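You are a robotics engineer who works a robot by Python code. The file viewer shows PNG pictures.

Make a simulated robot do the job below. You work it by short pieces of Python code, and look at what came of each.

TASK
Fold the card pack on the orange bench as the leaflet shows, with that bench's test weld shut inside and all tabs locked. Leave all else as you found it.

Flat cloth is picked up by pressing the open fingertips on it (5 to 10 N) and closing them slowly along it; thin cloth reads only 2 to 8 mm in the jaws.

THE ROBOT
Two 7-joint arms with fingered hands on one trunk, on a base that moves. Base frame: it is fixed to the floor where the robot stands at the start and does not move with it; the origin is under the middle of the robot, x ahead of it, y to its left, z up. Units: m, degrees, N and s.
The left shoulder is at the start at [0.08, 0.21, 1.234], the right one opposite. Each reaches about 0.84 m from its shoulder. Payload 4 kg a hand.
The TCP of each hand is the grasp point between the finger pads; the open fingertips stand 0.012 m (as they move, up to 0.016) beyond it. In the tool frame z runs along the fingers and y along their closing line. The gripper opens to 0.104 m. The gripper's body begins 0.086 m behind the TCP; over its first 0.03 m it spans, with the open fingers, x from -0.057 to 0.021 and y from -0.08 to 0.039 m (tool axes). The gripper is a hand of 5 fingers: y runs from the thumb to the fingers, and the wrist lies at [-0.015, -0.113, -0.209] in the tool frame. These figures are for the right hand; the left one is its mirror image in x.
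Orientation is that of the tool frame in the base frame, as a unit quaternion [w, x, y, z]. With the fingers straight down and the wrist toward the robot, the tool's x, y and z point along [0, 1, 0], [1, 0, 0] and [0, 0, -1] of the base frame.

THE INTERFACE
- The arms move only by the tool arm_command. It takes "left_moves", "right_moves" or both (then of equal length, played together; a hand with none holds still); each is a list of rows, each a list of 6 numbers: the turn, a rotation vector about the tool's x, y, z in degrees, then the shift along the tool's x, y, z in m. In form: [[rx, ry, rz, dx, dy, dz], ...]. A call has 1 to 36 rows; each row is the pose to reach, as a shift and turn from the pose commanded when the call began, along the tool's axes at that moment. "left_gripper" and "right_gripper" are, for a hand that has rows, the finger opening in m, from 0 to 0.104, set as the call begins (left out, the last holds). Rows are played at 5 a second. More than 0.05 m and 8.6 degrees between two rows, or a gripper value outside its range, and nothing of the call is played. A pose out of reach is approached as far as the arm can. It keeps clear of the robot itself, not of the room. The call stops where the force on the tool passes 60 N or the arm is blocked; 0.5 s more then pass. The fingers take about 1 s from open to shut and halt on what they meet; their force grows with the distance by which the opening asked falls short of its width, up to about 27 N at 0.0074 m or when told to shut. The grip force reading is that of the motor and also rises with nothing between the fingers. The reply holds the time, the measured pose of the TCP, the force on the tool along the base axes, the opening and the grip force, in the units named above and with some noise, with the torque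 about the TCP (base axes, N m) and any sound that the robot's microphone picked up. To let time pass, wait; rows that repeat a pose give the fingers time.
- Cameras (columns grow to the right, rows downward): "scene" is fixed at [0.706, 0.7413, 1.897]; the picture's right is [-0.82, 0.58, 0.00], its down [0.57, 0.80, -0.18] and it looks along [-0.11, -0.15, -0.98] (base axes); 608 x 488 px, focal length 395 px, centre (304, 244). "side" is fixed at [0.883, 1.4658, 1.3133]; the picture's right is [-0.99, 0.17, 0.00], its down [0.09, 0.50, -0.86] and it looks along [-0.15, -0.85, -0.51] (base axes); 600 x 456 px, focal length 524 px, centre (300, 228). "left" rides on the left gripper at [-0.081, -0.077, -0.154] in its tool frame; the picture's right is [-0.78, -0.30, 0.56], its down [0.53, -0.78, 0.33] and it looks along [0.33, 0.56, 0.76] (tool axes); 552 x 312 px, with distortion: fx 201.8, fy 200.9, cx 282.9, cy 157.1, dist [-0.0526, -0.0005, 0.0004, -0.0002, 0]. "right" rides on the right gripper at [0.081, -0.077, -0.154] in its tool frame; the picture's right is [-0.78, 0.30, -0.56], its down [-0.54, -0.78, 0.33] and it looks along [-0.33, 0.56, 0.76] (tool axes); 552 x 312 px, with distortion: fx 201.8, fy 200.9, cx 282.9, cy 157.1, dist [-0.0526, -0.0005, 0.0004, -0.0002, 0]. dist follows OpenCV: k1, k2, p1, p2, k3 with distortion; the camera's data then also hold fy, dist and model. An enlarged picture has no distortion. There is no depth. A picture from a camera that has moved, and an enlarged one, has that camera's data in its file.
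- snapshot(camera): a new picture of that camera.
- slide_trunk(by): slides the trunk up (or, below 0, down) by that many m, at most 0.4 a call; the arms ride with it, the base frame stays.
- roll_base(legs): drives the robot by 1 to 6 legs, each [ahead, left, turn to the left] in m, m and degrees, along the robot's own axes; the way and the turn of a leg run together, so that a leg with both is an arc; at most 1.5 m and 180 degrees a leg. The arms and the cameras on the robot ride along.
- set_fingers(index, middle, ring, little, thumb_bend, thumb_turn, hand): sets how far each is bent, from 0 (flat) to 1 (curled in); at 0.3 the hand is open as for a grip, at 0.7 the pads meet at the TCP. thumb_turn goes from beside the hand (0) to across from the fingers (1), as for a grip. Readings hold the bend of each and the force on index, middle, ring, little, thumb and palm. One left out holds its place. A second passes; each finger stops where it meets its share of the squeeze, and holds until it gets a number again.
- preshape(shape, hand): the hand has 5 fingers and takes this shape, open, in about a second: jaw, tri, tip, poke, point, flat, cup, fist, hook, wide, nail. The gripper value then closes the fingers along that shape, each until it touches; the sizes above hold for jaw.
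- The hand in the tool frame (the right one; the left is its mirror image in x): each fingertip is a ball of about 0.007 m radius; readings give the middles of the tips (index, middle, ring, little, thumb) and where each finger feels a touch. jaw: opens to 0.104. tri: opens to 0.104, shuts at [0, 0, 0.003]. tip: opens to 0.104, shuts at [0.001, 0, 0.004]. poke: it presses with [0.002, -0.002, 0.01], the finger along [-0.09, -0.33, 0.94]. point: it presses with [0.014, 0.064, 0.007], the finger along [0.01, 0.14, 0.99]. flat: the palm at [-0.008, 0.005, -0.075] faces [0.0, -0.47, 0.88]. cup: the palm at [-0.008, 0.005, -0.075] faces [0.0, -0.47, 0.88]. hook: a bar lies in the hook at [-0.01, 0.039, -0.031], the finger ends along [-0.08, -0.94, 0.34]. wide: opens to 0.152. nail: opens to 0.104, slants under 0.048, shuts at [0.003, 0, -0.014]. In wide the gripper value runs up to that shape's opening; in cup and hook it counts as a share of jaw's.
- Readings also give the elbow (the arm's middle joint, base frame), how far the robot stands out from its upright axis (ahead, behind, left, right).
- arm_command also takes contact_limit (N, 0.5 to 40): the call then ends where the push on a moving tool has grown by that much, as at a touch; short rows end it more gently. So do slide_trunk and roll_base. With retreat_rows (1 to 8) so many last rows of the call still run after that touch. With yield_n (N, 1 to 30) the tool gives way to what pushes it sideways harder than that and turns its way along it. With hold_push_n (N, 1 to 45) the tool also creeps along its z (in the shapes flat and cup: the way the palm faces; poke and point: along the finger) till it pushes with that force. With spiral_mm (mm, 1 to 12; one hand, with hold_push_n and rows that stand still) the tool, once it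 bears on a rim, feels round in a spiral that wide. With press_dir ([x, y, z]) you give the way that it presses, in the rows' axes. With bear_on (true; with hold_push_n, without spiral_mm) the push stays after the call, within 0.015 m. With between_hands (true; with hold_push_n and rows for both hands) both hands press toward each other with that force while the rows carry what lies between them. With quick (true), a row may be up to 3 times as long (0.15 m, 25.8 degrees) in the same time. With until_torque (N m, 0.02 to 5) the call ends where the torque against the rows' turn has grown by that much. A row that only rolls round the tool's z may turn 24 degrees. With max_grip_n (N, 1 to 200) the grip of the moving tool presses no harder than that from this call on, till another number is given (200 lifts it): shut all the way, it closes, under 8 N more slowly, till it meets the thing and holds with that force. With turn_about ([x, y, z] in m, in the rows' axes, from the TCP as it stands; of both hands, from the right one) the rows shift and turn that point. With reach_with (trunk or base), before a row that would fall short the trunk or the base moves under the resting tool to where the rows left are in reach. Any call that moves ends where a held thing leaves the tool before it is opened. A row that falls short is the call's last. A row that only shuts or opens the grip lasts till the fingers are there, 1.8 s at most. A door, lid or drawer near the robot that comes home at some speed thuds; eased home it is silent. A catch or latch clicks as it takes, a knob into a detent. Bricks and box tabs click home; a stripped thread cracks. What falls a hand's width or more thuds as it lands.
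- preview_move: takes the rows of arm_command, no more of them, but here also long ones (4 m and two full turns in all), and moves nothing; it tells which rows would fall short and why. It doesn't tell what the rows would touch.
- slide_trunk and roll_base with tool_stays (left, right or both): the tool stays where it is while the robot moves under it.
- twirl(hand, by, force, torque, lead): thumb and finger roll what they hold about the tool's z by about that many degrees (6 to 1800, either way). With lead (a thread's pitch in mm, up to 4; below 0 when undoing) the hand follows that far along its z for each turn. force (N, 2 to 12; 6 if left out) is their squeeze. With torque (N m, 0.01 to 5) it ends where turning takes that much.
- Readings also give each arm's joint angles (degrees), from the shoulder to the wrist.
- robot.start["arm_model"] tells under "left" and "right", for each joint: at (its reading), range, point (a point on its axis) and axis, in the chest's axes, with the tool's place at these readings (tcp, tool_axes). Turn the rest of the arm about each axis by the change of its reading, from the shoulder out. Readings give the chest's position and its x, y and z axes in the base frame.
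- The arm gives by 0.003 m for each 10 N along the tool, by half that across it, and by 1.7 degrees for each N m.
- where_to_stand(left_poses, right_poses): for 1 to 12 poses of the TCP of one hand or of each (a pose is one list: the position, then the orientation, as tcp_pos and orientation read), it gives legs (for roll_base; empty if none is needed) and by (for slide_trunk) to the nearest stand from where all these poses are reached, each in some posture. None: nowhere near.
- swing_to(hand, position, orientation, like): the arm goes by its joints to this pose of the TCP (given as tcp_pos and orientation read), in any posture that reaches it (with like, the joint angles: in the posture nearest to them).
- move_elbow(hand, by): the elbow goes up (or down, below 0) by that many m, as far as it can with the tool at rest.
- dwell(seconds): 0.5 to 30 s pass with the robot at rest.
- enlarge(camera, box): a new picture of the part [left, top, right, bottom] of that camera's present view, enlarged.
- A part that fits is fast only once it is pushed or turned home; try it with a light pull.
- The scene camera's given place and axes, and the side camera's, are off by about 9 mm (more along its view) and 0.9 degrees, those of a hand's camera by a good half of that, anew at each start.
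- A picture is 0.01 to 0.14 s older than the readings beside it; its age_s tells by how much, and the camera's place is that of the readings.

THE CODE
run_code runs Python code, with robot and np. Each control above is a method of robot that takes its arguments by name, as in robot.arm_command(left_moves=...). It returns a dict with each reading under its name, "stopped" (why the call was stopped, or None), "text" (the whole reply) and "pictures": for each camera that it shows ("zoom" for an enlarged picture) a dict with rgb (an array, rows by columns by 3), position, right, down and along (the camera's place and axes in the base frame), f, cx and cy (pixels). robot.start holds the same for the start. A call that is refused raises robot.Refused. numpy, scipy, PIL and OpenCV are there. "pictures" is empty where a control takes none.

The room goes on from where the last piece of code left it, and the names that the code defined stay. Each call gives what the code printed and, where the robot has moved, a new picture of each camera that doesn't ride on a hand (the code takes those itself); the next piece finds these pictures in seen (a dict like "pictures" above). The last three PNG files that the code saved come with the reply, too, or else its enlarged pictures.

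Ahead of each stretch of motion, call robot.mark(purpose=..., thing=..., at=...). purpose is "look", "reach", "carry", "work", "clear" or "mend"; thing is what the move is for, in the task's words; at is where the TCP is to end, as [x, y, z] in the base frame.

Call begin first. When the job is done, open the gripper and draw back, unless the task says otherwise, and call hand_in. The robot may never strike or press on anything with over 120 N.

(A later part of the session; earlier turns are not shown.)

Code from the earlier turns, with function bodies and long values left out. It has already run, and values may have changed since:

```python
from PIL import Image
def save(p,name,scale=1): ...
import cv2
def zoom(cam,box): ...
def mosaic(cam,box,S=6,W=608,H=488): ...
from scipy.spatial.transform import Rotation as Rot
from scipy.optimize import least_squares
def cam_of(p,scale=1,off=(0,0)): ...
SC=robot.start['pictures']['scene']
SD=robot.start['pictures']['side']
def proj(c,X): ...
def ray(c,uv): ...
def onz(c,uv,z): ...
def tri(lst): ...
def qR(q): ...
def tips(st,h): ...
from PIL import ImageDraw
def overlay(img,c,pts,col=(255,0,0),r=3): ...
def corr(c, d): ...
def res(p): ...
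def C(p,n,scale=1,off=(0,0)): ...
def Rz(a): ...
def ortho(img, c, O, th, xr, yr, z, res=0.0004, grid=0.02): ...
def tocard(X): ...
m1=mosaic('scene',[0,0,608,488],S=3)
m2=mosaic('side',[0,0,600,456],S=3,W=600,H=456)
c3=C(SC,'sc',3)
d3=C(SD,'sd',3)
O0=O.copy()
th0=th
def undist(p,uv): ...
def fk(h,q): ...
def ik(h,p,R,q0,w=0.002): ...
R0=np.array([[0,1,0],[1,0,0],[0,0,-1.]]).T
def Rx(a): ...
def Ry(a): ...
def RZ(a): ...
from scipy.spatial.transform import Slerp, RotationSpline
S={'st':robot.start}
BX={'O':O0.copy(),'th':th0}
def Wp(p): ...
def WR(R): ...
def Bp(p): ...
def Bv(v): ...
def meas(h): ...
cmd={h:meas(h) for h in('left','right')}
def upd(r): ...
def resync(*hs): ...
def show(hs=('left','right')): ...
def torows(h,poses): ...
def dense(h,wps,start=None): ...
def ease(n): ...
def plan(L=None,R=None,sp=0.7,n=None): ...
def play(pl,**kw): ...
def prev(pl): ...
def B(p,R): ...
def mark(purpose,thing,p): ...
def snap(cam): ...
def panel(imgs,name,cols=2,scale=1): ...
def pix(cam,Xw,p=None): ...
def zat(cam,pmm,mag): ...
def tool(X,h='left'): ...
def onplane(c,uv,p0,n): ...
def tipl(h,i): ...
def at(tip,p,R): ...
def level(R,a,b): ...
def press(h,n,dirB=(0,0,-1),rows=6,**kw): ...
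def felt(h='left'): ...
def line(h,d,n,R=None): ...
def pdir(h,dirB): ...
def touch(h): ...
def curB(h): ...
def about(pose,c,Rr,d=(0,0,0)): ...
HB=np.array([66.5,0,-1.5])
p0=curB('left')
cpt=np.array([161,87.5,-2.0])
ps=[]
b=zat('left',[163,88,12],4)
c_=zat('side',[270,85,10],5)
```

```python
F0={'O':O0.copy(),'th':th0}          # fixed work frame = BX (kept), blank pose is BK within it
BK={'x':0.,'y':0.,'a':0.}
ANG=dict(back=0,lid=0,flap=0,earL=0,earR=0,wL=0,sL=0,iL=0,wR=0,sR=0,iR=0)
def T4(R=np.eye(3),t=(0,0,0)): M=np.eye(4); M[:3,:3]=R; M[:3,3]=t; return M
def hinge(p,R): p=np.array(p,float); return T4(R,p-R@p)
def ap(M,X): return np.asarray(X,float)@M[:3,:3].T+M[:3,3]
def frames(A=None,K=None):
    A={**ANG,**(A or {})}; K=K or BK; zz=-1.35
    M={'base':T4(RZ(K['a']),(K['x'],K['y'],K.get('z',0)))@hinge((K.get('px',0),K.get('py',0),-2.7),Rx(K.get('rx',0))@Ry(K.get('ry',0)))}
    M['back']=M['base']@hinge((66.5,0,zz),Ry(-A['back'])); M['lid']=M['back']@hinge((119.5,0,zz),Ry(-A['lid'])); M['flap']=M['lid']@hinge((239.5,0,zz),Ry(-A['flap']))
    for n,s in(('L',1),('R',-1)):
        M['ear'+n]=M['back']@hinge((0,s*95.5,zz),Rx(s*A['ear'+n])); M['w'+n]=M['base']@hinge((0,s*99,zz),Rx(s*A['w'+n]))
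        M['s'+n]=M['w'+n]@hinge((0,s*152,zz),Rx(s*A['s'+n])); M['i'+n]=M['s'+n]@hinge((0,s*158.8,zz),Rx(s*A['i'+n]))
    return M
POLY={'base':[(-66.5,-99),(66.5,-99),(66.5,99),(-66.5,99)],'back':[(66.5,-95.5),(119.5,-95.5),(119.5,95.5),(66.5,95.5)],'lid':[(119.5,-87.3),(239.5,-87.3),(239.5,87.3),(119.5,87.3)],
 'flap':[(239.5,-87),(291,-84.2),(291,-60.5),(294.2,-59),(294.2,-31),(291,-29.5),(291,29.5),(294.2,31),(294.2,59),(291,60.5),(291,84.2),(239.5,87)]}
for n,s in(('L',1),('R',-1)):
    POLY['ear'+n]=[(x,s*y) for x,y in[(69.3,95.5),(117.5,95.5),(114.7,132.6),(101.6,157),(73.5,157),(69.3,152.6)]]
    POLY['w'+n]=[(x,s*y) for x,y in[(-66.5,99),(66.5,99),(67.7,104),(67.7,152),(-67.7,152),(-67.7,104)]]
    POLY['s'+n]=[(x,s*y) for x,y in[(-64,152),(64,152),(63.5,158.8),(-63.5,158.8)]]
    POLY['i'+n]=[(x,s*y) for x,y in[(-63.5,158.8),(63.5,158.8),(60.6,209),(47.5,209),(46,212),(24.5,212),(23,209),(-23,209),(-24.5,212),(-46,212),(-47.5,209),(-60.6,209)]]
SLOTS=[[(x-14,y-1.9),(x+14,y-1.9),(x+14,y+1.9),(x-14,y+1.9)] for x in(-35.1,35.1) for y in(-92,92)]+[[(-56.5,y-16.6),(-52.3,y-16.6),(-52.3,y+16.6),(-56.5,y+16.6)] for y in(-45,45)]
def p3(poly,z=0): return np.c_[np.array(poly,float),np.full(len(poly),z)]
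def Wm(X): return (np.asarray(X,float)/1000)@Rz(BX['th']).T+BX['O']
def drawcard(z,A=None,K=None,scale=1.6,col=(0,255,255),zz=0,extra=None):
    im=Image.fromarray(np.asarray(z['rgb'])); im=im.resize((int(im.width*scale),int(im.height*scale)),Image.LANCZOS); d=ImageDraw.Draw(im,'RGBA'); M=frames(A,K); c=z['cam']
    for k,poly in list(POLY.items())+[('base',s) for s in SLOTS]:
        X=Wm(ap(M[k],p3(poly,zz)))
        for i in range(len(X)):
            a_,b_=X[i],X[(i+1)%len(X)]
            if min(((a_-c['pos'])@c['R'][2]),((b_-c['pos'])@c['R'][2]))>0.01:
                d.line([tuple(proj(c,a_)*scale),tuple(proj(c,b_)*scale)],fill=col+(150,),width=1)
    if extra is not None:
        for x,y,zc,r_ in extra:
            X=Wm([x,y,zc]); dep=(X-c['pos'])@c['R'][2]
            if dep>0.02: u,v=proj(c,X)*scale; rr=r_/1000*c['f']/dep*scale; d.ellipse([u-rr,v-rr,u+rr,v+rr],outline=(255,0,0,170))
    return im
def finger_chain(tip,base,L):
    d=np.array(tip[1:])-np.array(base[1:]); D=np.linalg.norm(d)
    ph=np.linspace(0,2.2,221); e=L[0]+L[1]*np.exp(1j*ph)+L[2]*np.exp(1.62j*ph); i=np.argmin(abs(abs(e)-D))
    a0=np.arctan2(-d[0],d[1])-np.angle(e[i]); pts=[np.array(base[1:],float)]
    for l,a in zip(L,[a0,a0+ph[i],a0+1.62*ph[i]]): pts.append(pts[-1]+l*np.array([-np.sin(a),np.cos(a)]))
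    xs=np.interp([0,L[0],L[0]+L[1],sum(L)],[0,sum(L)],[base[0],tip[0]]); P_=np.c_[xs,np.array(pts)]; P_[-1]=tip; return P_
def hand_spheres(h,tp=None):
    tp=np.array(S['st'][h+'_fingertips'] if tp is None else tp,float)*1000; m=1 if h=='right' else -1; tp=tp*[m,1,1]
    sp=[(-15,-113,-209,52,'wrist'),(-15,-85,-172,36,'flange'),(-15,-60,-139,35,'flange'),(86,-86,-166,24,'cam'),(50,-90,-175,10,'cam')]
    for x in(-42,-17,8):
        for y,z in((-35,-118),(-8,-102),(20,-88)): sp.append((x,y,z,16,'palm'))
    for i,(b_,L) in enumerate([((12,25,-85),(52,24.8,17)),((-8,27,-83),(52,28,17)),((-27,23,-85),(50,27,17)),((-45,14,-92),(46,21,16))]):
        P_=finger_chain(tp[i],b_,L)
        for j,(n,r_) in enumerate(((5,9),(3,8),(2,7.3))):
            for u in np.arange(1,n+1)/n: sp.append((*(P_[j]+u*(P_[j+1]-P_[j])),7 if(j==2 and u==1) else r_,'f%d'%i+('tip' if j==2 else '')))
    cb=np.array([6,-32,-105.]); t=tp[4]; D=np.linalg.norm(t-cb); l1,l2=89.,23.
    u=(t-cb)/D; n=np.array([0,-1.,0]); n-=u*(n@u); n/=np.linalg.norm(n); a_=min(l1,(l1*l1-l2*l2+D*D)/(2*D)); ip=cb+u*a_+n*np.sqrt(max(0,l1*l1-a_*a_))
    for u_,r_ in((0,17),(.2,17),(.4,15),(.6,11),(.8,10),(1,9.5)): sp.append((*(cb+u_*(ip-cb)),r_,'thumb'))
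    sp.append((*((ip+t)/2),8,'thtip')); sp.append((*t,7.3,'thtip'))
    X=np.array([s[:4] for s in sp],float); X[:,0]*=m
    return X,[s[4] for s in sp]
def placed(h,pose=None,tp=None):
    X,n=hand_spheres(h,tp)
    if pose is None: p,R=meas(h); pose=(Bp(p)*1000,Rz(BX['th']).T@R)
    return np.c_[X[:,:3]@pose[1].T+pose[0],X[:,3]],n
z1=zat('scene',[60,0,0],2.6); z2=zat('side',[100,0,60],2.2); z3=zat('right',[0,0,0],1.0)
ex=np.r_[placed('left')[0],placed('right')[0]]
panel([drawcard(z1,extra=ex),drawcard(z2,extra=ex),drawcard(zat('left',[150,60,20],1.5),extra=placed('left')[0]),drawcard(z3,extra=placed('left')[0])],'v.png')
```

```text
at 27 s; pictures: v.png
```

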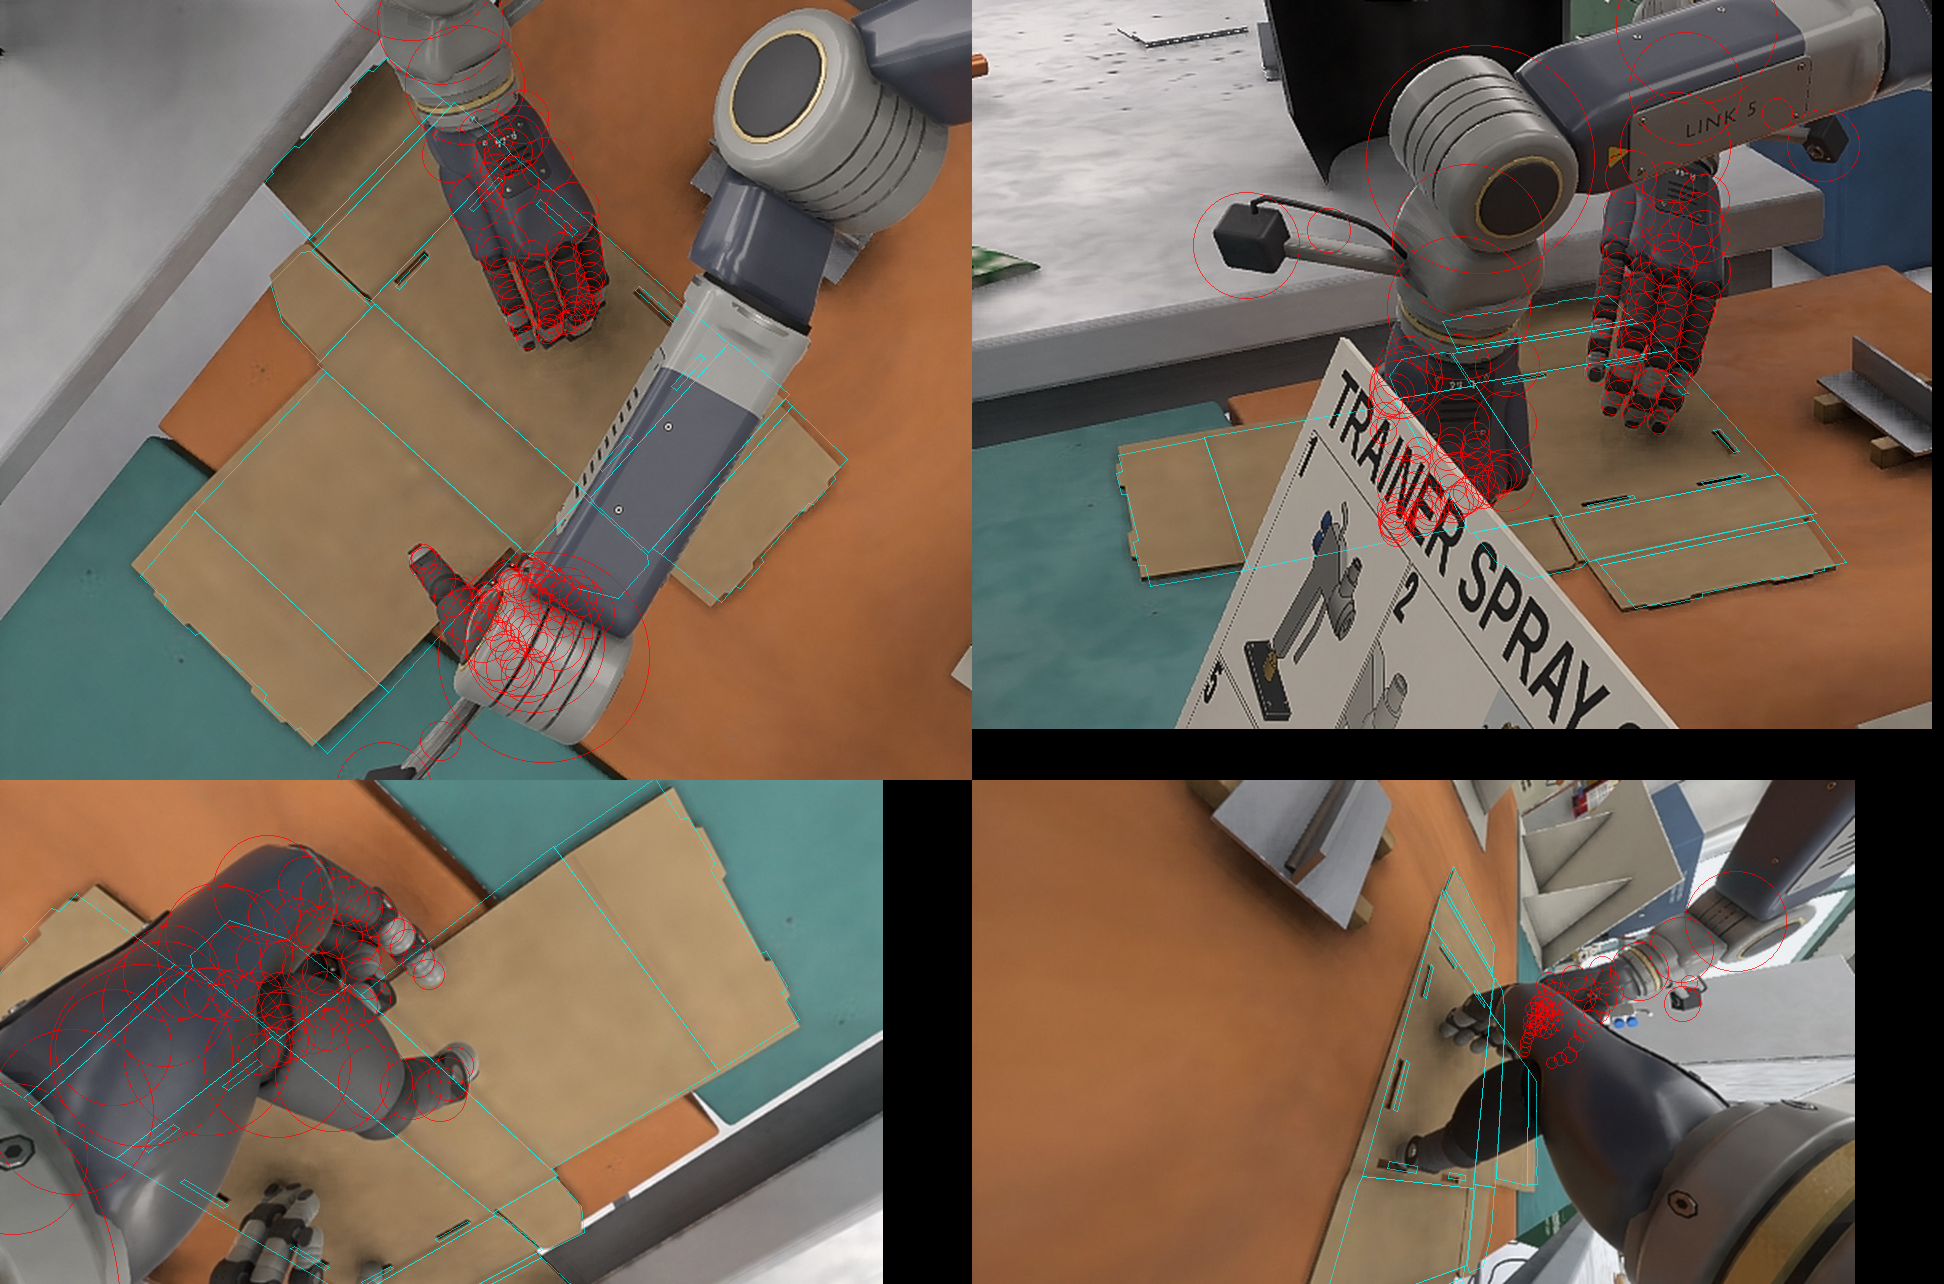

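```python
def fit(ob,free,setit=True):
    def un(x):
        K=dict(BK);A=dict(ANG)
        for n,v in zip(free,x): (A if n in ANG else K)[n]=v
        return A,K
    def f(x):
        M=frames(*un(x)); return np.concatenate([proj(c,Wm(ap(M[k],(list(xy)+[0])[:3])))-np.array(uv) for c,uv,k,xy in ob])
    s=least_squares(f,[ANG.get(n,BK.get(n,0)) for n in free]); A,K=un(s.x)
    print({n:round(v,1) for n,v in zip(free,s.x)},'res',np.round(s.fun,1))
    if setit: ANG.update(A); BK.update(K)
def ob(z,l,k=1.6,off=(0,0)): return [(z['cam'],((uv[0]-off[0])/k,(uv[1]-off[1])/k),p,xy) for uv,p,xy in l]
fit(ob(z1,[((132,565),'flap',(291,-84.2)),((313,745),'flap',(291,84.2)),((711,605),'iL',(60.6,209)),((842,463),'iL',(-60.6,209)),((270,275),'earR',(101.6,-157))]),['x','y','a'])
sdir=np.array([np.cos(np.radians(5.5)),np.sin(np.radians(5.5)),0]); tdir=np.array([sdir[1],-sdir[0],0]); E0=np.array([0,-166.7,0])
ZT=-3.5
def seg_d(P_,a,b):
    a=np.array(a,float);b=np.array(b,float); u=np.clip((P_-a)@(b-a)/((b-a)@(b-a)),0,1); return np.linalg.norm(P_-a-u[:,None]*(b-a),axis=1)
def poly_d(Q,poly):  # Q local pts (n,3); slab of card about z=-1.35
    poly=np.array(poly,float); Q2=np.c_[Q[:,:2],np.zeros(len(Q))]
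    d=np.min([seg_d(Q2,[*poly[i],0],[*poly[(i+1)%len(poly)],0]) for i in range(len(poly))],0)
    ins=np.array([cv2.pointPolygonTest(poly.astype(np.float32),(float(x),float(y)),False)>0 for x,y in Q[:,:2]]); d[ins]=0
    return np.hypot(d,np.maximum(0,abs(Q[:,2]+1.35)-1.35))
WELD={'c':np.array([-163.6,66.5,13.]),'a':5.7}
def env_d(P_):
    t=(P_-E0)@tdir; s=(P_-E0)@sdir; z=P_[:,2]; o={}
    o['bench']=np.linalg.norm(np.maximum(0,np.c_[t,z-ZT,-279-s]),axis=1)
    o['slab']=np.linalg.norm(np.maximum(0,np.c_[43.5-t,z-47,-248-s,6-z]),axis=1)
    o['helmet']=np.linalg.norm(np.maximum(0,np.c_[P_[:,1]+335,z-340,-130-P_[:,0],P_[:,0]-115]),axis=1)
    o['leaflet']=np.min([seg_d(P_,(-192-0.1*d,333+d,0),(-42-0.1*d,349+d,262)) for d in(0,30,60,90,120)],0)
    q=(P_-WELD['c'])@RZ(WELD['a']); o['weld']=np.minimum(np.linalg.norm(np.maximum(0,np.c_[abs(q[:,0])-28,abs(q[:,1])-60,q[:,2]]),axis=1),np.linalg.norm(np.maximum(0,np.c_[abs(q[:,0])-2,abs(q[:,1])-60,q[:,2]-24]),axis=1))
    return o
def clear(h,pose,tp=None,A=None,K=None,other=None,lim=12,tag='',quiet=False):
    X,n=placed(h,pose,tp); o=env_d(X[:,:3]); M=frames(A,K)
    for k in POLY: o[k]=poly_d(ap(np.linalg.inv(M[k]),X[:,:3]),POLY[k])
    if other is not None: o['other']=(np.linalg.norm(X[:,None,:3]-other[None,:,:3],axis=2)-other[None,:,3]).min(1)
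    out={}
    for k,d in o.items():
        d=d-X[:,3]
        for g in set(n):
            m=min(d[i] for i in range(len(n)) if n[i]==g)
            if m<lim: out[k+':'+g]=round(float(m),1)
    if not quiet: print(tag,dict(sorted(out.items(),key=lambda x:x[1])))
    return out
def ikB(h,pose,q0=None):
    s=S['st']; Rc=np.array(s['chest axes']).T; pw,Rw=B(*pose)
    q,e,ea,pts=ik(h,Rc.T@(pw-np.array(s['chest position'])),Rc.T@Rw,np.array(s[h+'_joint angles'] if q0 is None else q0))
    return np.round(q),round(e*1000,1),np.round(Bp(Rc@pts[3]+s['chest position'])*1000),np.round(Bp(Rc@pts[5]+s['chest position'])*1000)
def PB(tip,p,R): return (np.array(p,float)-R@np.array(tip,float),R)
NAILR=np.array([[0.001,0.0292,-0.0139],[-0.0091,-0.0034,-0.0471],[-0.0246,-0.0071,-0.0549],[-0.0361,-0.0078,-0.0617],[0.001,-0.0316,-0.0136]])
NAILL=NAILR*[-1,1,1]
K2=dict(x=0,y=16,a=-23); M=frames(None,K2)
for n,xy in (('lid corner',(291,-84.2,0)),('wing tip',(46,-212,0)),('wing tip',(60.6,-209,0))): X=ap(M['base'],xy); print(n,X,(X-E0)@sdir,(X-E0)@tdir)
for hd,tl,rl in[(45,25,15),(40,25,15),(35,27,15),(45,28,20)]:
    Rt=RZ(hd)@Rx(-rl)@Ry(-tl)@R0
    for s_ in(178,208):
        p=E0+s_*sdir+12.5*tdir+[0,0,-14]
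        clear('right',PB(NAILR[4]*1000,p,Rt),NAILR,K=K2,tag=str((hd,tl,rl,s_))); 
    print(ap(np.linalg.inv(M['base']),p),ikB('right',PB(NAILR[4]*1000,p,Rt)))
```

```text
{'x': np.float64(0.2), 'y': np.float64(-2.7), 'a': np.float64(-1.4)} res [-0.1 -0.6  1.   0.3  0.4 -0.3 -0.9  0.8 -0.5 -0.1]
lid corner [ 234.9674 -175.2093    0.    ] 233.07003115621782 30.99071467999997
wing tip [ -40.4918 -197.1207    0.    ] -43.22105100714167 26.399645414595064
wing tip [ -25.8802 -200.0638    0.    ] -28.958844881498152 30.729711976399482
(45, 25, 15, 178) {'flap:f0tip': 4.1, 'bench:thtip': 5.2, 'lid:thtip': 6.0, 'slab:flange': 6.3, 'lid:f0tip': 7.1, 'slab:thumb': 7.2, 'flap:thtip': 7.3, 'bench:f0tip': 7.6, 'slab:f3tip': 7.9, 'slab:f3': 11.4, 'flap:f1': 11.6}
(45, 25, 15, 208) {'flap:thtip': 4.0, 'flap:f0tip': 4.1, 'bench:thtip': 5.2, 'flap:thumb': 5.5, 'slab:flange': 6.3, 'lid:thumb': 6.3, 'slab:thumb': 7.2, 'bench:f0tip': 7.6, 'slab:f3tip': 7.9, 'slab:f3': 11.4, 'flap:f1': 11.6}
[260.145  -79.9124 -14.    ] (array([  18.,   45.,  -22.,   28.,   86.,  -41., -104.]), np.float64(0.0), array([-207., -225.,  204.]), array([  82., -255.,  128.]))
(40, 25, 15, 178) {'flap:f0tip': 4.1, 'bench:thtip': 5.2, 'lid:thtip': 6.0, 'slab:flange': 6.3, 'slab:f3tip': 6.6, 'flap:thtip': 7.3, 'bench:f0tip': 7.6, 'slab:f3': 9.1, 'slab:thumb': 10.3, 'lid:f0tip': 10.3, 'flap:f1': 11.6}
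(40, 25, 15, 208) {'flap:thtip': 4.0, 'flap:thumb': 4.1, 'flap:f0tip': 4.1, 'lid:thumb': 4.4, 'bench:thtip': 5.2, 'slab:flange': 6.3, 'slab:f3tip': 6.6, 'bench:f0tip': 7.6, 'slab:f3': 9.1, 'slab:thumb': 10.3, 'flap:f1': 11.6}
[260.145  -79.9124 -14.    ] (array([ 18.,  42., -25.,  33.,  84., -36., -98.]), np.float64(0.0), array([-218., -226.,  195.]), array([  74., -244.,  128.]))
(35, 27, 15, 178) {'slab:flange': 3.6, 'slab:f3tip': 4.6, 'bench:thtip': 5.2, 'flap:f0tip': 5.9, 'lid:thtip': 6.0, 'slab:f3': 6.2, 'flap:thtip': 7.3, 'bench:f0tip': 9.4, 'bench:thumb': 11.7}
(35, 27, 15, 208) {'lid:thumb': 3.0, 'flap:thumb': 3.1, 'slab:flange': 3.6, 'flap:thtip': 4.0, 'slab:f3tip': 4.6, 'bench:thtip': 5.2, 'flap:f0tip': 5.9, 'slab:f3': 6.2, 'bench:f0tip': 9.4, 'bench:thumb': 11.7}
[260.145  -79.9124 -14.    ] (array([ 19.,  40., -26.,  36.,  84., -31., -95.]), np.float64(0.0), array([-229., -224.,  187.]), array([  64., -236.,  123.]))
(45, 28, 20, 178) {'slab:flange': 1.0, 'bench:thtip': 5.2, 'lid:thtip': 6.0, 'flap:f0tip': 6.1, 'lid:f0tip': 7.1, 'flap:thtip': 7.3, 'slab:thumb': 8.2, 'bench:f0tip': 9.6, 'slab:f3tip': 10.4}
(45, 28, 20, 208) {'slab:flange': 1.0, 'flap:thtip': 4.0, 'bench:thtip': 5.2, 'flap:thumb': 5.9, 'flap:f0tip': 6.1, 'lid:thumb': 6.4, 'slab:thumb': 8.2, 'bench:f0tip': 9.6, 'slab:f3tip': 10.4}
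[260.145  -79.9124 -14.    ] (array([  18.,   42.,  -21.,   31.,   90.,  -40., -113.]), np.float64(0.0), array([-219., -222.,  194.]), array([  70., -253.,  118.]))
at 27 s; pictures: none, as the robot has not moved
```

```python
from scipy.optimize import minimize
def inK(pose,K=None):
    M=frames(None,K)['base']; return (ap(M,pose[0]),M[:3,:3]@pose[1])
JAWL=np.array([[-0.0056,0.042,0.0037],[0.0114,0.042,0.0039],[0.027,0.042,0],[0.0428,0.044,-0.015],[0,-0.042,0.003]])
RLh=level(Ry(-22)@RZ(-80)@R0,JAWL[0]*1000,JAWL[4]*1000)
holdL=PB(JAWL[4]*1000,[-35,82,6.5],RLh)
LS=placed('left',inK(holdL,K2),JAWL)[0]
clear('left',inK(holdL,K2),JAWL,K=K2,A={'back':120},lim=25,tag='L hold'); print(ikB('left',inK(holdL,K2)),ikB('left',inK(holdL)))
TH=NAILR[4]*1000
def lidpose(th_,r_,phi,hd,rl,tl,pur=6):
    c=HB+Ry(-th_)@np.array([r_,-87.3+pur,-8.7]); return inK(PB(TH,c,Ry(-phi)@RZ(hd)@Rx(-rl)@Ry(-tl)@R0),K2)
for a in [(10,180,3,70,14,23),(20,150,8,76,10,23),(35,125,18,84,5,23),(60,115,38,90,0,23),(90,115,58,95,0,23),(105,115,68,98,0,23),(120,115,78,100,0,23),(120,115,70,100,0,30),(120,115,70,105,0,23)]:
    ps=lidpose(*a); clear('right',ps,NAILR,K=K2,A={'back':a[0]},other=LS,lim=20,tag=str(a)); print('    ',ikB('right',ps,[18,45,-22,28,86,-41,-104]))
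```

```text
L hold {'base:thtip': -0.8, 'base:f0tip': -0.5, 'bench:thtip': 2.7, 'bench:f0tip': 3.0, 'lid:palm': 3.0, 'base:f1tip': 5.6, 'flap:palm': 7.3, 'lid:f3': 8.2, 'bench:f1tip': 9.1, 'wL:thtip': 10.9, 'base:f0': 13.5, 'base:f2tip': 15.0, 'base:thumb': 15.9, 'lid:f3tip': 16.5, 'bench:f0': 17.0, 'flap:flange': 17.0, 'wL:thumb': 17.5, 'base:f1': 18.3, 'bench:f2tip': 18.5, 'bench:thumb': 19.4, 'back:f3tip': 20.6, 'bench:f1': 21.8, 'lid:flange': 21.9, 'lid:f2': 25.0}
(array([-37.,  91., 147.,  87., -54., -68., 172.]), np.float64(6.6), array([-162.,   72.,  452.]), array([-64., 204., 200.])) (array([-52.,   8.,  34.,  94.,  24., -67., -75.]), np.float64(0.0), array([-386.,  234.,  130.]), array([-108.,  148.,  207.]))
(10, 180, 3, 70, 14, 23) {'flap:thtip': 0.2, 'lid:thtip': 2.6, 'flap:f0tip': 4.3, 'lid:thumb': 6.8, 'flap:thumb': 7.6, 'slab:thumb': 11.8, 'flap:f1': 13.0, 'flap:f0': 15.0, 'bench:thtip': 18.3, 'lid:f0tip': 18.9, 'flap:f2': 19.2, 'flap:f1tip': 19.2}
     (array([ 22.,  40., -27.,  44.,  75., -44., -91.]), np.float64(0.0), array([-231., -235.,  189.]), array([  69., -249.,  165.]))
(20, 150, 8, 76, 10, 23) {'lid:thtip': 0.2, 'lid:f0tip': 4.0, 'flap:f0tip': 7.1, 'lid:thumb': 8.4, 'lid:f1': 11.4, 'flap:f1': 12.3, 'lid:f0': 15.0, 'flap:f2': 15.2, 'flap:f0': 16.2, 'lid:f2': 16.5, 'flap:thtip': 16.9, 'lid:f1tip': 17.7, 'flap:f1tip': 18.8}
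     (array([ 26.,  35., -28.,  56.,  73., -51., -89.]), np.float64(0.0), array([-256., -236.,  174.]), array([  44., -248.,  182.]))
(35, 125, 18, 84, 5, 23) {'lid:thtip': 0.2, 'lid:f0tip': 4.6, 'lid:thumb': 9.4, 'lid:f1': 9.6, 'lid:f2': 10.2, 'flap:f2': 14.8, 'lid:f3': 15.5, 'flap:f3': 15.5, 'lid:f1tip': 15.6, 'lid:f0': 16.0, 'lid:f2tip': 17.3}
     (array([ 29.,  30., -29.,  67.,  70., -58., -93.]), np.float64(0.0), array([-282., -231.,  160.]), array([  16., -243.,  201.]))
(60, 115, 38, 90, 0, 23) {'lid:thtip': 0.1, 'lid:f2': 4.7, 'lid:f0tip': 5.2, 'lid:f1': 7.1, 'lid:f3': 7.3, 'flap:f3': 8.4, 'lid:thumb': 9.6, 'lid:f2tip': 11.2, 'lid:f1tip': 12.7, 'lid:f3tip': 13.2, 'flap:f3tip': 13.7, 'flap:f2': 16.4, 'lid:f0': 16.5, 'flap:f2tip': 19.0}
     (array([  30.,   18.,  -26.,   85.,   63.,  -61., -103.]), np.float64(0.0), array([-331., -204.,  139.]), array([ -42., -219.,  220.]))
(90, 115, 58, 95, 0, 23) {'lid:f3': -1.3, 'lid:f2': -1.2, 'flap:f3': -0.4, 'lid:thtip': 0.0, 'lid:f3tip': 4.0, 'flap:f3tip': 4.1, 'lid:f1': 4.4, 'lid:f2tip': 4.6, 'lid:f0tip': 5.9, 'lid:f1tip': 9.3, 'lid:thumb': 9.4, 'flap:f2': 12.1, 'flap:f2tip': 12.1, 'lid:f0': 17.1}
     (array([  23.,    1.,  -18.,  102.,   57.,  -57., -123.]), np.float64(0.0), array([-409., -158.,  129.]), array([-122., -183.,  217.]))
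(105, 115, 68, 98, 0, 23) {'lid:f3': -5.5, 'lid:f2': -4.0, 'flap:f3': -3.9, 'lid:f3tip': -0.6, 'flap:f3tip': -0.6, 'lid:thtip': 0.0, 'lid:f2tip': 1.3, 'lid:f1': 3.2, 'lid:f0tip': 6.9, 'lid:f1tip': 7.5, 'lid:thumb': 9.3, 'flap:f2tip': 9.3, 'flap:f2': 10.9, 'other:f0': 15.8, 'lid:f0': 18.0, 'flap:palm': 19.7}
     (array([  17.,   -8.,  -14.,  107.,   57.,  -52., -137.]), np.float64(0.0), array([-454., -144.,  135.]), array([-162., -165.,  201.]))
(120, 115, 78, 100, 0, 23) {'lid:f3': -8.0, 'lid:f2': -7.0, 'flap:f3': -6.5, 'flap:f3tip': -5.3, 'lid:f3tip': -5.1, 'lid:f2tip': -2.2, 'lid:thtip': -0.0, 'lid:f1': 1.7, 'flap:f2tip': 5.5, 'lid:f1tip': 5.6, 'lid:f0tip': 7.4, 'flap:f2': 8.5, 'other:f0': 8.8, 'lid:thumb': 9.2, 'flap:palm': 11.6, 'other:f0tip': 16.6, 'lid:f0': 18.4}
     (array([  11.,  -17.,  -11.,  108.,   64.,  -42., -156.]), np.float64(0.0), array([-499., -141.,  148.]), array([-199., -147.,  174.]))
(120, 115, 70, 100, 0, 30) {'flap:f3': -9.0, 'lid:f2': -8.0, 'lid:f2tip': -7.3, 'flap:f3tip': -5.7, 'lid:f3': -3.5, 'lid:f3tip': -2.3, 'flap:f2tip': -1.5, 'lid:f1': -0.5, 'lid:thtip': -0.0, 'flap:palm': 0.6, 'flap:f2': 1.0, 'lid:f1tip': 2.0, 'lid:f0tip': 9.7, 'lid:thumb': 10.9, 'flap:f1tip': 15.5, 'flap:f1': 18.9, 'other:f0': 18.9}
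     (array([  16.,  -12.,  -10.,  107.,   65.,  -59., -147.]), np.float64(0.0), array([-472., -138.,  139.]), array([-177., -175.,  189.]))
(120, 115, 70, 105, 0, 23) {'flap:f3': -9.0, 'lid:f3': -8.8, 'lid:f2': -8.0, 'lid:f2tip': -7.3, 'flap:f3tip': -7.0, 'lid:f3tip': -4.6, 'flap:palm': -2.1, 'lid:f1': -0.1, 'lid:thtip': -0.0, 'flap:f2tip': 0.5, 'lid:f1tip': 2.7, 'flap:f2': 4.9, 'lid:thumb': 9.0, 'lid:f0tip': 9.5, 'other:f0': 12.0, 'other:f0tip': 17.1, 'flap:f1tip': 18.0}
     (array([  13.,  -12.,  -13.,  111.,   50.,  -52., -138.]), np.float64(0.0), array([-477., -142.,  140.]), array([-183., -149.,  204.]))
at 27 s; pictures: none, as the robot has not moved
```

```python
TIPL=np.array(S['st']['left_fingertips']); TIPL[0]=[-0.003,0.042,0.0037]; TIPL[4]=[0,-0.042,0.003]
RLh=level(Ry(-20)@RZ(-72)@R0,TIPL[0]*1000,TIPL[4]*1000)
holdL=inK(PB(TIPL[4]*1000,[-42,80,6.5],RLh))
RT=RZ(45)@Rx(-15)@Ry(-23)@R0
def up(pose,d): return (pose[0]+np.array(d,float),pose[1])
def slot(s,t,z): return E0+s*sdir+t*tdir+[0,0,z]
cl=curB('left'); cr=curB('right')
midL=(np.array([70,95,75.]),Rx(-15)@RZ(10)@R0)
hovR=PB(TH,slot(172,12.5,50),RT)
pl=plan(L=[B(*up(cl,[0,8,22])),B(*midL),B(*up(holdL,[0,0,30])),B(*up(holdL,[0,0,6]))],R=[B(*up(cr,[0,0,25])),B(*(0.5*(cr[0]+hovR[0])+[0,-10,45],Slerp([0,1],Rot.from_matrix([cr[1],hovR[1]]))(0.5).as_matrix())),B(*hovR)],sp=0.85)
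def toB(ps): return (Bp(ps[0])*1000,Rz(BX['th']).T@ps[1])
def check(pl,tps={},A=None,K=None,lim=8,every=1):
    n=len(list(pl.values())[0]); worst={}
    for i in range(0,n,every):
        ps={h:(toB(pl[h][i]) if h in pl else None) for h in('left','right')}
        for h in pl:
            o='left' if h=='right' else 'right'
            Ai=A(i) if callable(A) else A; Ki=K(i) if callable(K) else K
            for k,v in clear(h,ps[h],tps.get(h),A=Ai,K=Ki,other=placed(o,ps[o],tps.get(o))[0],lim=lim,quiet=True).items():
                if v<worst.get((h,k),(99,))[0]: worst[(h,k)]=(v,i)
    print('rows',n,[(h[0]+' '+k,v) for (h,k),v in sorted(worst.items(),key=lambda x:x[1][0])])
check(pl,{'left':TIPL},lim=25); prev(pl)
```

```text
rows 27 [('r base:thtip', (1.5, 0)), ('r base:f0tip', (3.1, 0)), ('r bench:thtip', (5.0, 0)), ('l base:thtip', (5.2, 26)), ('l base:f0tip', (5.5, 26)), ('r slab:thumb', (5.8, 26)), ('r bench:f0tip', (6.6, 0)), ('l bench:thtip', (8.7, 26)), ('l bench:f0tip', (9.0, 26)), ('r slab:thtip', (9.2, 26)), ('r base:f1tip', (10.1, 0)), ('r wR:thtip', (12.6, 0)), ('r bench:f1tip', (13.6, 0)), ('l wL:thtip', (15.4, 26)), ('l bench:f0', (17.0, 0)), ('r base:f0', (17.4, 0)), ('l lid:f0tip', (17.5, 0)), ('r base:thumb', (19.4, 0)), ('l base:f0', (19.6, 26)), ('r base:f2tip', (19.7, 0)), ('r bench:f0', (20.9, 0)), ('r wR:thumb', (22.4, 0)), ('l base:thumb', (22.4, 26)), ('r bench:thumb', (22.9, 0)), ('r bench:f2tip', (23.2, 0)), ('r base:f1', (23.7, 0)), ('l wL:thumb', (24.8, 26))]
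every row is in reach
left fingertips at the last pose, as now bent (base frame): [[0.797, 0.442, 0.818], [0.776, 0.46, 0.869], [0.786, 0.469, 0.882], [0.793, 0.475, 0.891], [0.775, 0.48, 0.818]]
right fingertips at the last pose, as now bent (base frame): [[1.067, 0.388, 0.856], [1.08, 0.38, 0.861], [1.092, 0.372, 0.869], [1.099, 0.362, 0.888], [1.03, 0.301, 0.823]]
at 27 s; pictures: scene, side
```

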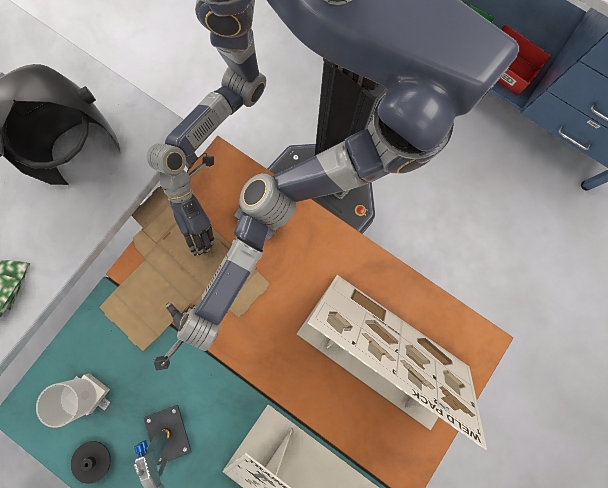

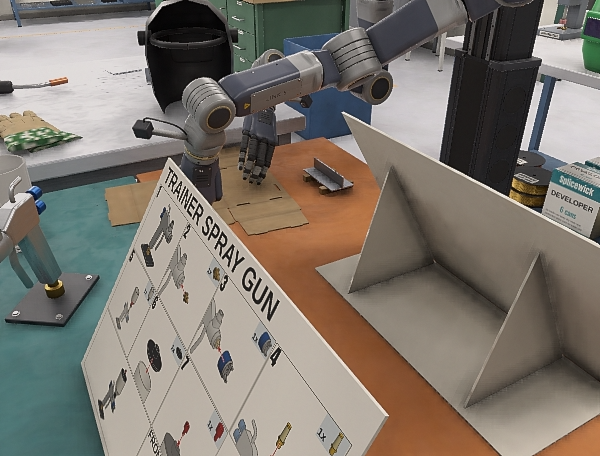

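```python
hovR=PB(TH,slot(165,8,88),RT)
pl=plan(L=[B(*up(cl,[0,8,22])),B(*midL),B(*up(holdL,[0,0,30])),B(*up(holdL,[0,0,6]))],R=[B(*up(cr,[0,0,28])),B(*(0.5*(cr[0]+hovR[0])+[0,-10,30],Slerp([0,1],Rot.from_matrix([cr[1],hovR[1]]))(0.5).as_matrix())),B(*hovR)],sp=0.85)
check(pl,{'left':TIPL},lim=5)
mark('mend','card pack',pl['left'][-1][0])
r=play(pl,left_gripper=0.07); show(); resync()
upd(robot.preshape(shape='nail',hand='right'))
print(S['st']['left_fingertips'],S['st']['right_fingertips'])
```

```text
rows 27 [('r base:thtip', (1.4, 0)), ('r base:f0tip', (3.0, 0)), ('r bench:thtip', (4.9, 0))]
TXT ["left joints allow a turn about the tool's z of: [100.0, -220.0]", "right joints allow a turn about the tool's z of: [210.0, -90.0]"]
t 33.8 stopped: None | sound: None
left tcp(mm) [-28.5  38.6  18.3] err [1.1 0.9 2.1] ang 0.3 F [-0.1 -0.5  0.1] w 0.0692 ff [0.0, 0.0, 0.1, 0.0, 0.1, 0.1]
   tips [[-15.6, -1.5, 15.6], [-36.1, 40.8, 65.6], [-25.5, 48.0, 78.0], [-16.7, 51.8, 87.5], [-38.8, 81.1, 14.7]]
   q [-54.0, 8.0, 33.2, 96.4, 17.7, -66.9, -62.3] elbow [-0.388  0.237  0.13 ]
right tcp(mm) [ 194.1 -132.6   77.2] err [  4.1   2.7 -10.9] ang 1.5 F [ 0.   0.  -0.2] w 0.0849 ff [0.0, 0.1, 0.0, 0.1, 0.0, 0.0]
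   tips [[219.8, -92.4, 89.2], [232.2, -103.9, 94.0], [241.2, -114.1, 101.8], [246.7, -125.3, 120.9], [166.4, -168.9, 57.5]]
   q [33.6, 39.2, -41.2, 63.6, 65.3, -47.7, -66.5] elbow [-0.253 -0.266  0.186]
[[0.0003, 0.042, 0.0038], [0.009, -0.0033, -0.047], [0.0246, -0.0071, -0.0549], [0.0367, -0.0082, -0.0608], [0.0006, -0.0438, 0.0031]] [[0.0003, 0.0589, 0.0019], [-0.0086, -0.0035, -0.0464], [-0.0255, -0.0066, -0.0513], [-0.037, -0.0094, -0.057], [0.0018, -0.0589, 0.0005]]
at 35 s; pictures: scene, side
```

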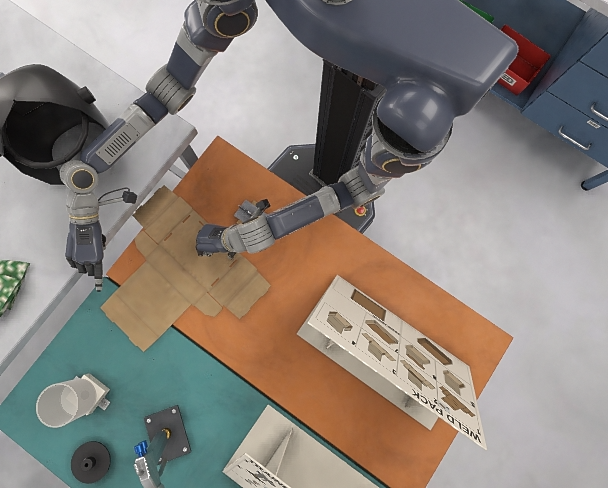

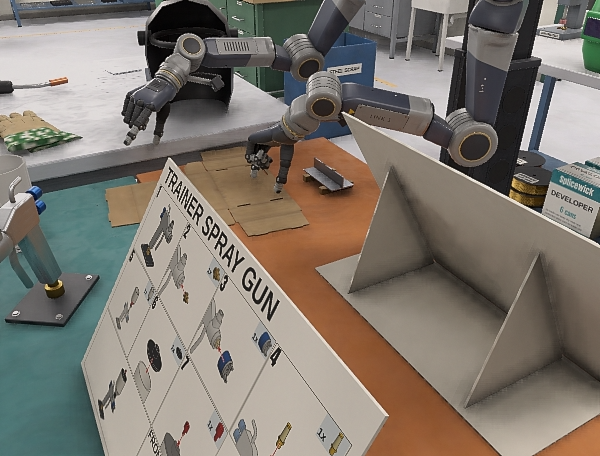

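```python
X=tri([(c3,(197,482)),(d3,(563,138))]); print('band seam',Bp(X)*1000,proj(c3,X))
zb_=X[2]
for uv in[(265,400),(245,450),(225,470),(140,500),(90,500),(245,330)]: print(uv,Bp(onz(c3,uv,zb_))*1000)
print(ikB('right',curB('right')), Bp(S['st']['right_elbow']))
print(ikB('right',PB(TH,slot(172,12.5,-13),RT)),ikB('right',PB(TH,slot(208,12.5,-13),RT)))
def play(pl,**kw):
    a={h+'_moves':torows(h,ps) for h,ps in pl.items()}
    r=upd(robot.arm_command(**a,**kw))
    for h,ps in pl.items(): cmd[h]=ps[-1]
    if r['stopped'] or any(k in kw for k in('hold_push_n','yield_n')):
        for h in pl:
            p,R=meas(h); F=np.array(r[h+'_ft_force']); cmd[h]=(p-(F*0.0005 if np.linalg.norm(F)>2 else 0),cmd[h][1] if not r['stopped'] and 'yield_n' not in kw else R)
    txt=[l for l in r['text'].split('\n') if not l.startswith(('left','right','chest','trunk','robot x','stands','time'))]
    if txt: print('TXT',txt)
    return r
mark('work','card pack',cmd['left'][0]-[0,0,0.009])
ps=line('left',[0,0,-9],3); ps+=[ps[-1]]*3
r=play({'left':ps},hold_push_n=8,press_dir=pdir('left',(0,0,-1))); show(['left']); touch('left')
```

```text
band seam [  40.1122 -288.9777  238.4011] [198.0114 481.5986]
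(265, 400) [ -37.1347 -298.8847  238.4011]
(245, 450) [   0.241  -281.0464  238.4011]
(225, 470) [  20.8203 -280.6635  238.4011]
(140, 500) [  77.8456 -310.4884  238.4011]
(90, 500) [ 101.8369 -338.0897  238.4011]
(245, 330) [ -66.7212 -351.6382  238.4011]
(array([ 33.,  40., -41.,  62.,  66., -47., -67.]), np.float64(0.0), array([-249., -267.,  189.]), array([  49., -245.,  229.])) [-0.2515 -0.2695  0.187 ]
(array([ 27.,  37., -34.,  45.,  80., -40., -92.]), np.float64(0.0), array([-248., -245.,  181.]), array([  49., -254.,  134.])) (array([ 19.,  45., -28.,  30.,  85., -40., -99.]), np.float64(0.0), array([-207., -232.,  205.]), array([  85., -250.,  134.]))
t 37.0 stopped: None | sound: None
left tcp(mm) [-29.5  38.1  10.5] err [-0.6  0.3  4.3] ang 0.5 F [-1.2  0.5  8.7] w 0.0707 ff [0.0, 0.0, 0.1, 0.1, 9.0, 0.1]
   tips [[-16.5, -1.9, 7.5], [-37.3, 39.9, 57.8], [-26.7, 47.1, 70.3], [-17.9, 50.8, 79.8], [-39.6, 80.4, 7.3]]
   q [-54.2, 7.9, 32.6, 95.3, 17.0, -65.7, -62.0] elbow [-0.387  0.234  0.129]
   left_mean force: [-1.9, -1.77, 10.95]
   left_torque: [0.37, 0.22, 0.08]
   left_fingertips: [[0.0003, 0.042, 0.0038], [0.009, -0.0033, -0.047], [0.0246, -0.0071, -0.0549], [0.0367, -0.0082, -0.0608], [0.001, -0.0435, 0.0031]]
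   left_touch: [-, -, -, -, [-0.0036, -0.0493, 0.0112]]
at 37 s; pictures: scene, side
```

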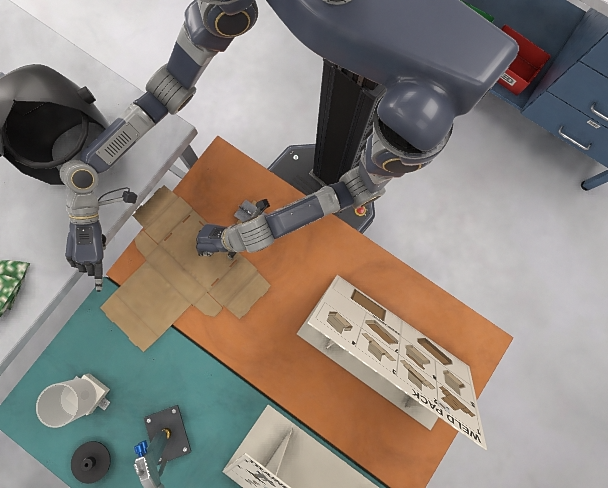

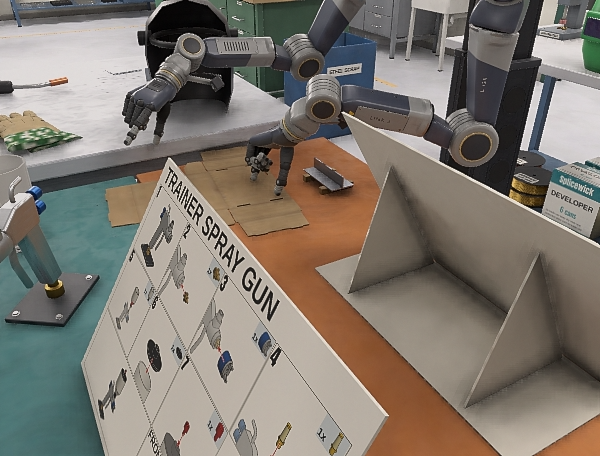

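```python
a=zoom('scene',[0,50,160,220]); b=zoom('side',[120,0,280,130])
def ref(m,base,z):
    s=z['f']/(base['f']*3); M=np.array([[s,0,z['cx']-base['cx']*3*s],[0,s,z['cy']-base['cy']*3*s]]); return cv2.warpAffine(m,M,z['rgb'].shape[1::-1],flags=cv2.INTER_CUBIC)
ra,rb=ref(m1,SC,a),ref(m2,SD,b)
panel([a,ra,b,rb],'v.png',scale=1.5)
panel([(0.5*a['rgb']+0.5*ra).astype(np.uint8),(0.5*b['rgb']+0.5*rb).astype(np.uint8)],'v2.png',scale=1.5)
```

```text
at 40 s; pictures: v.png, v2.png
```

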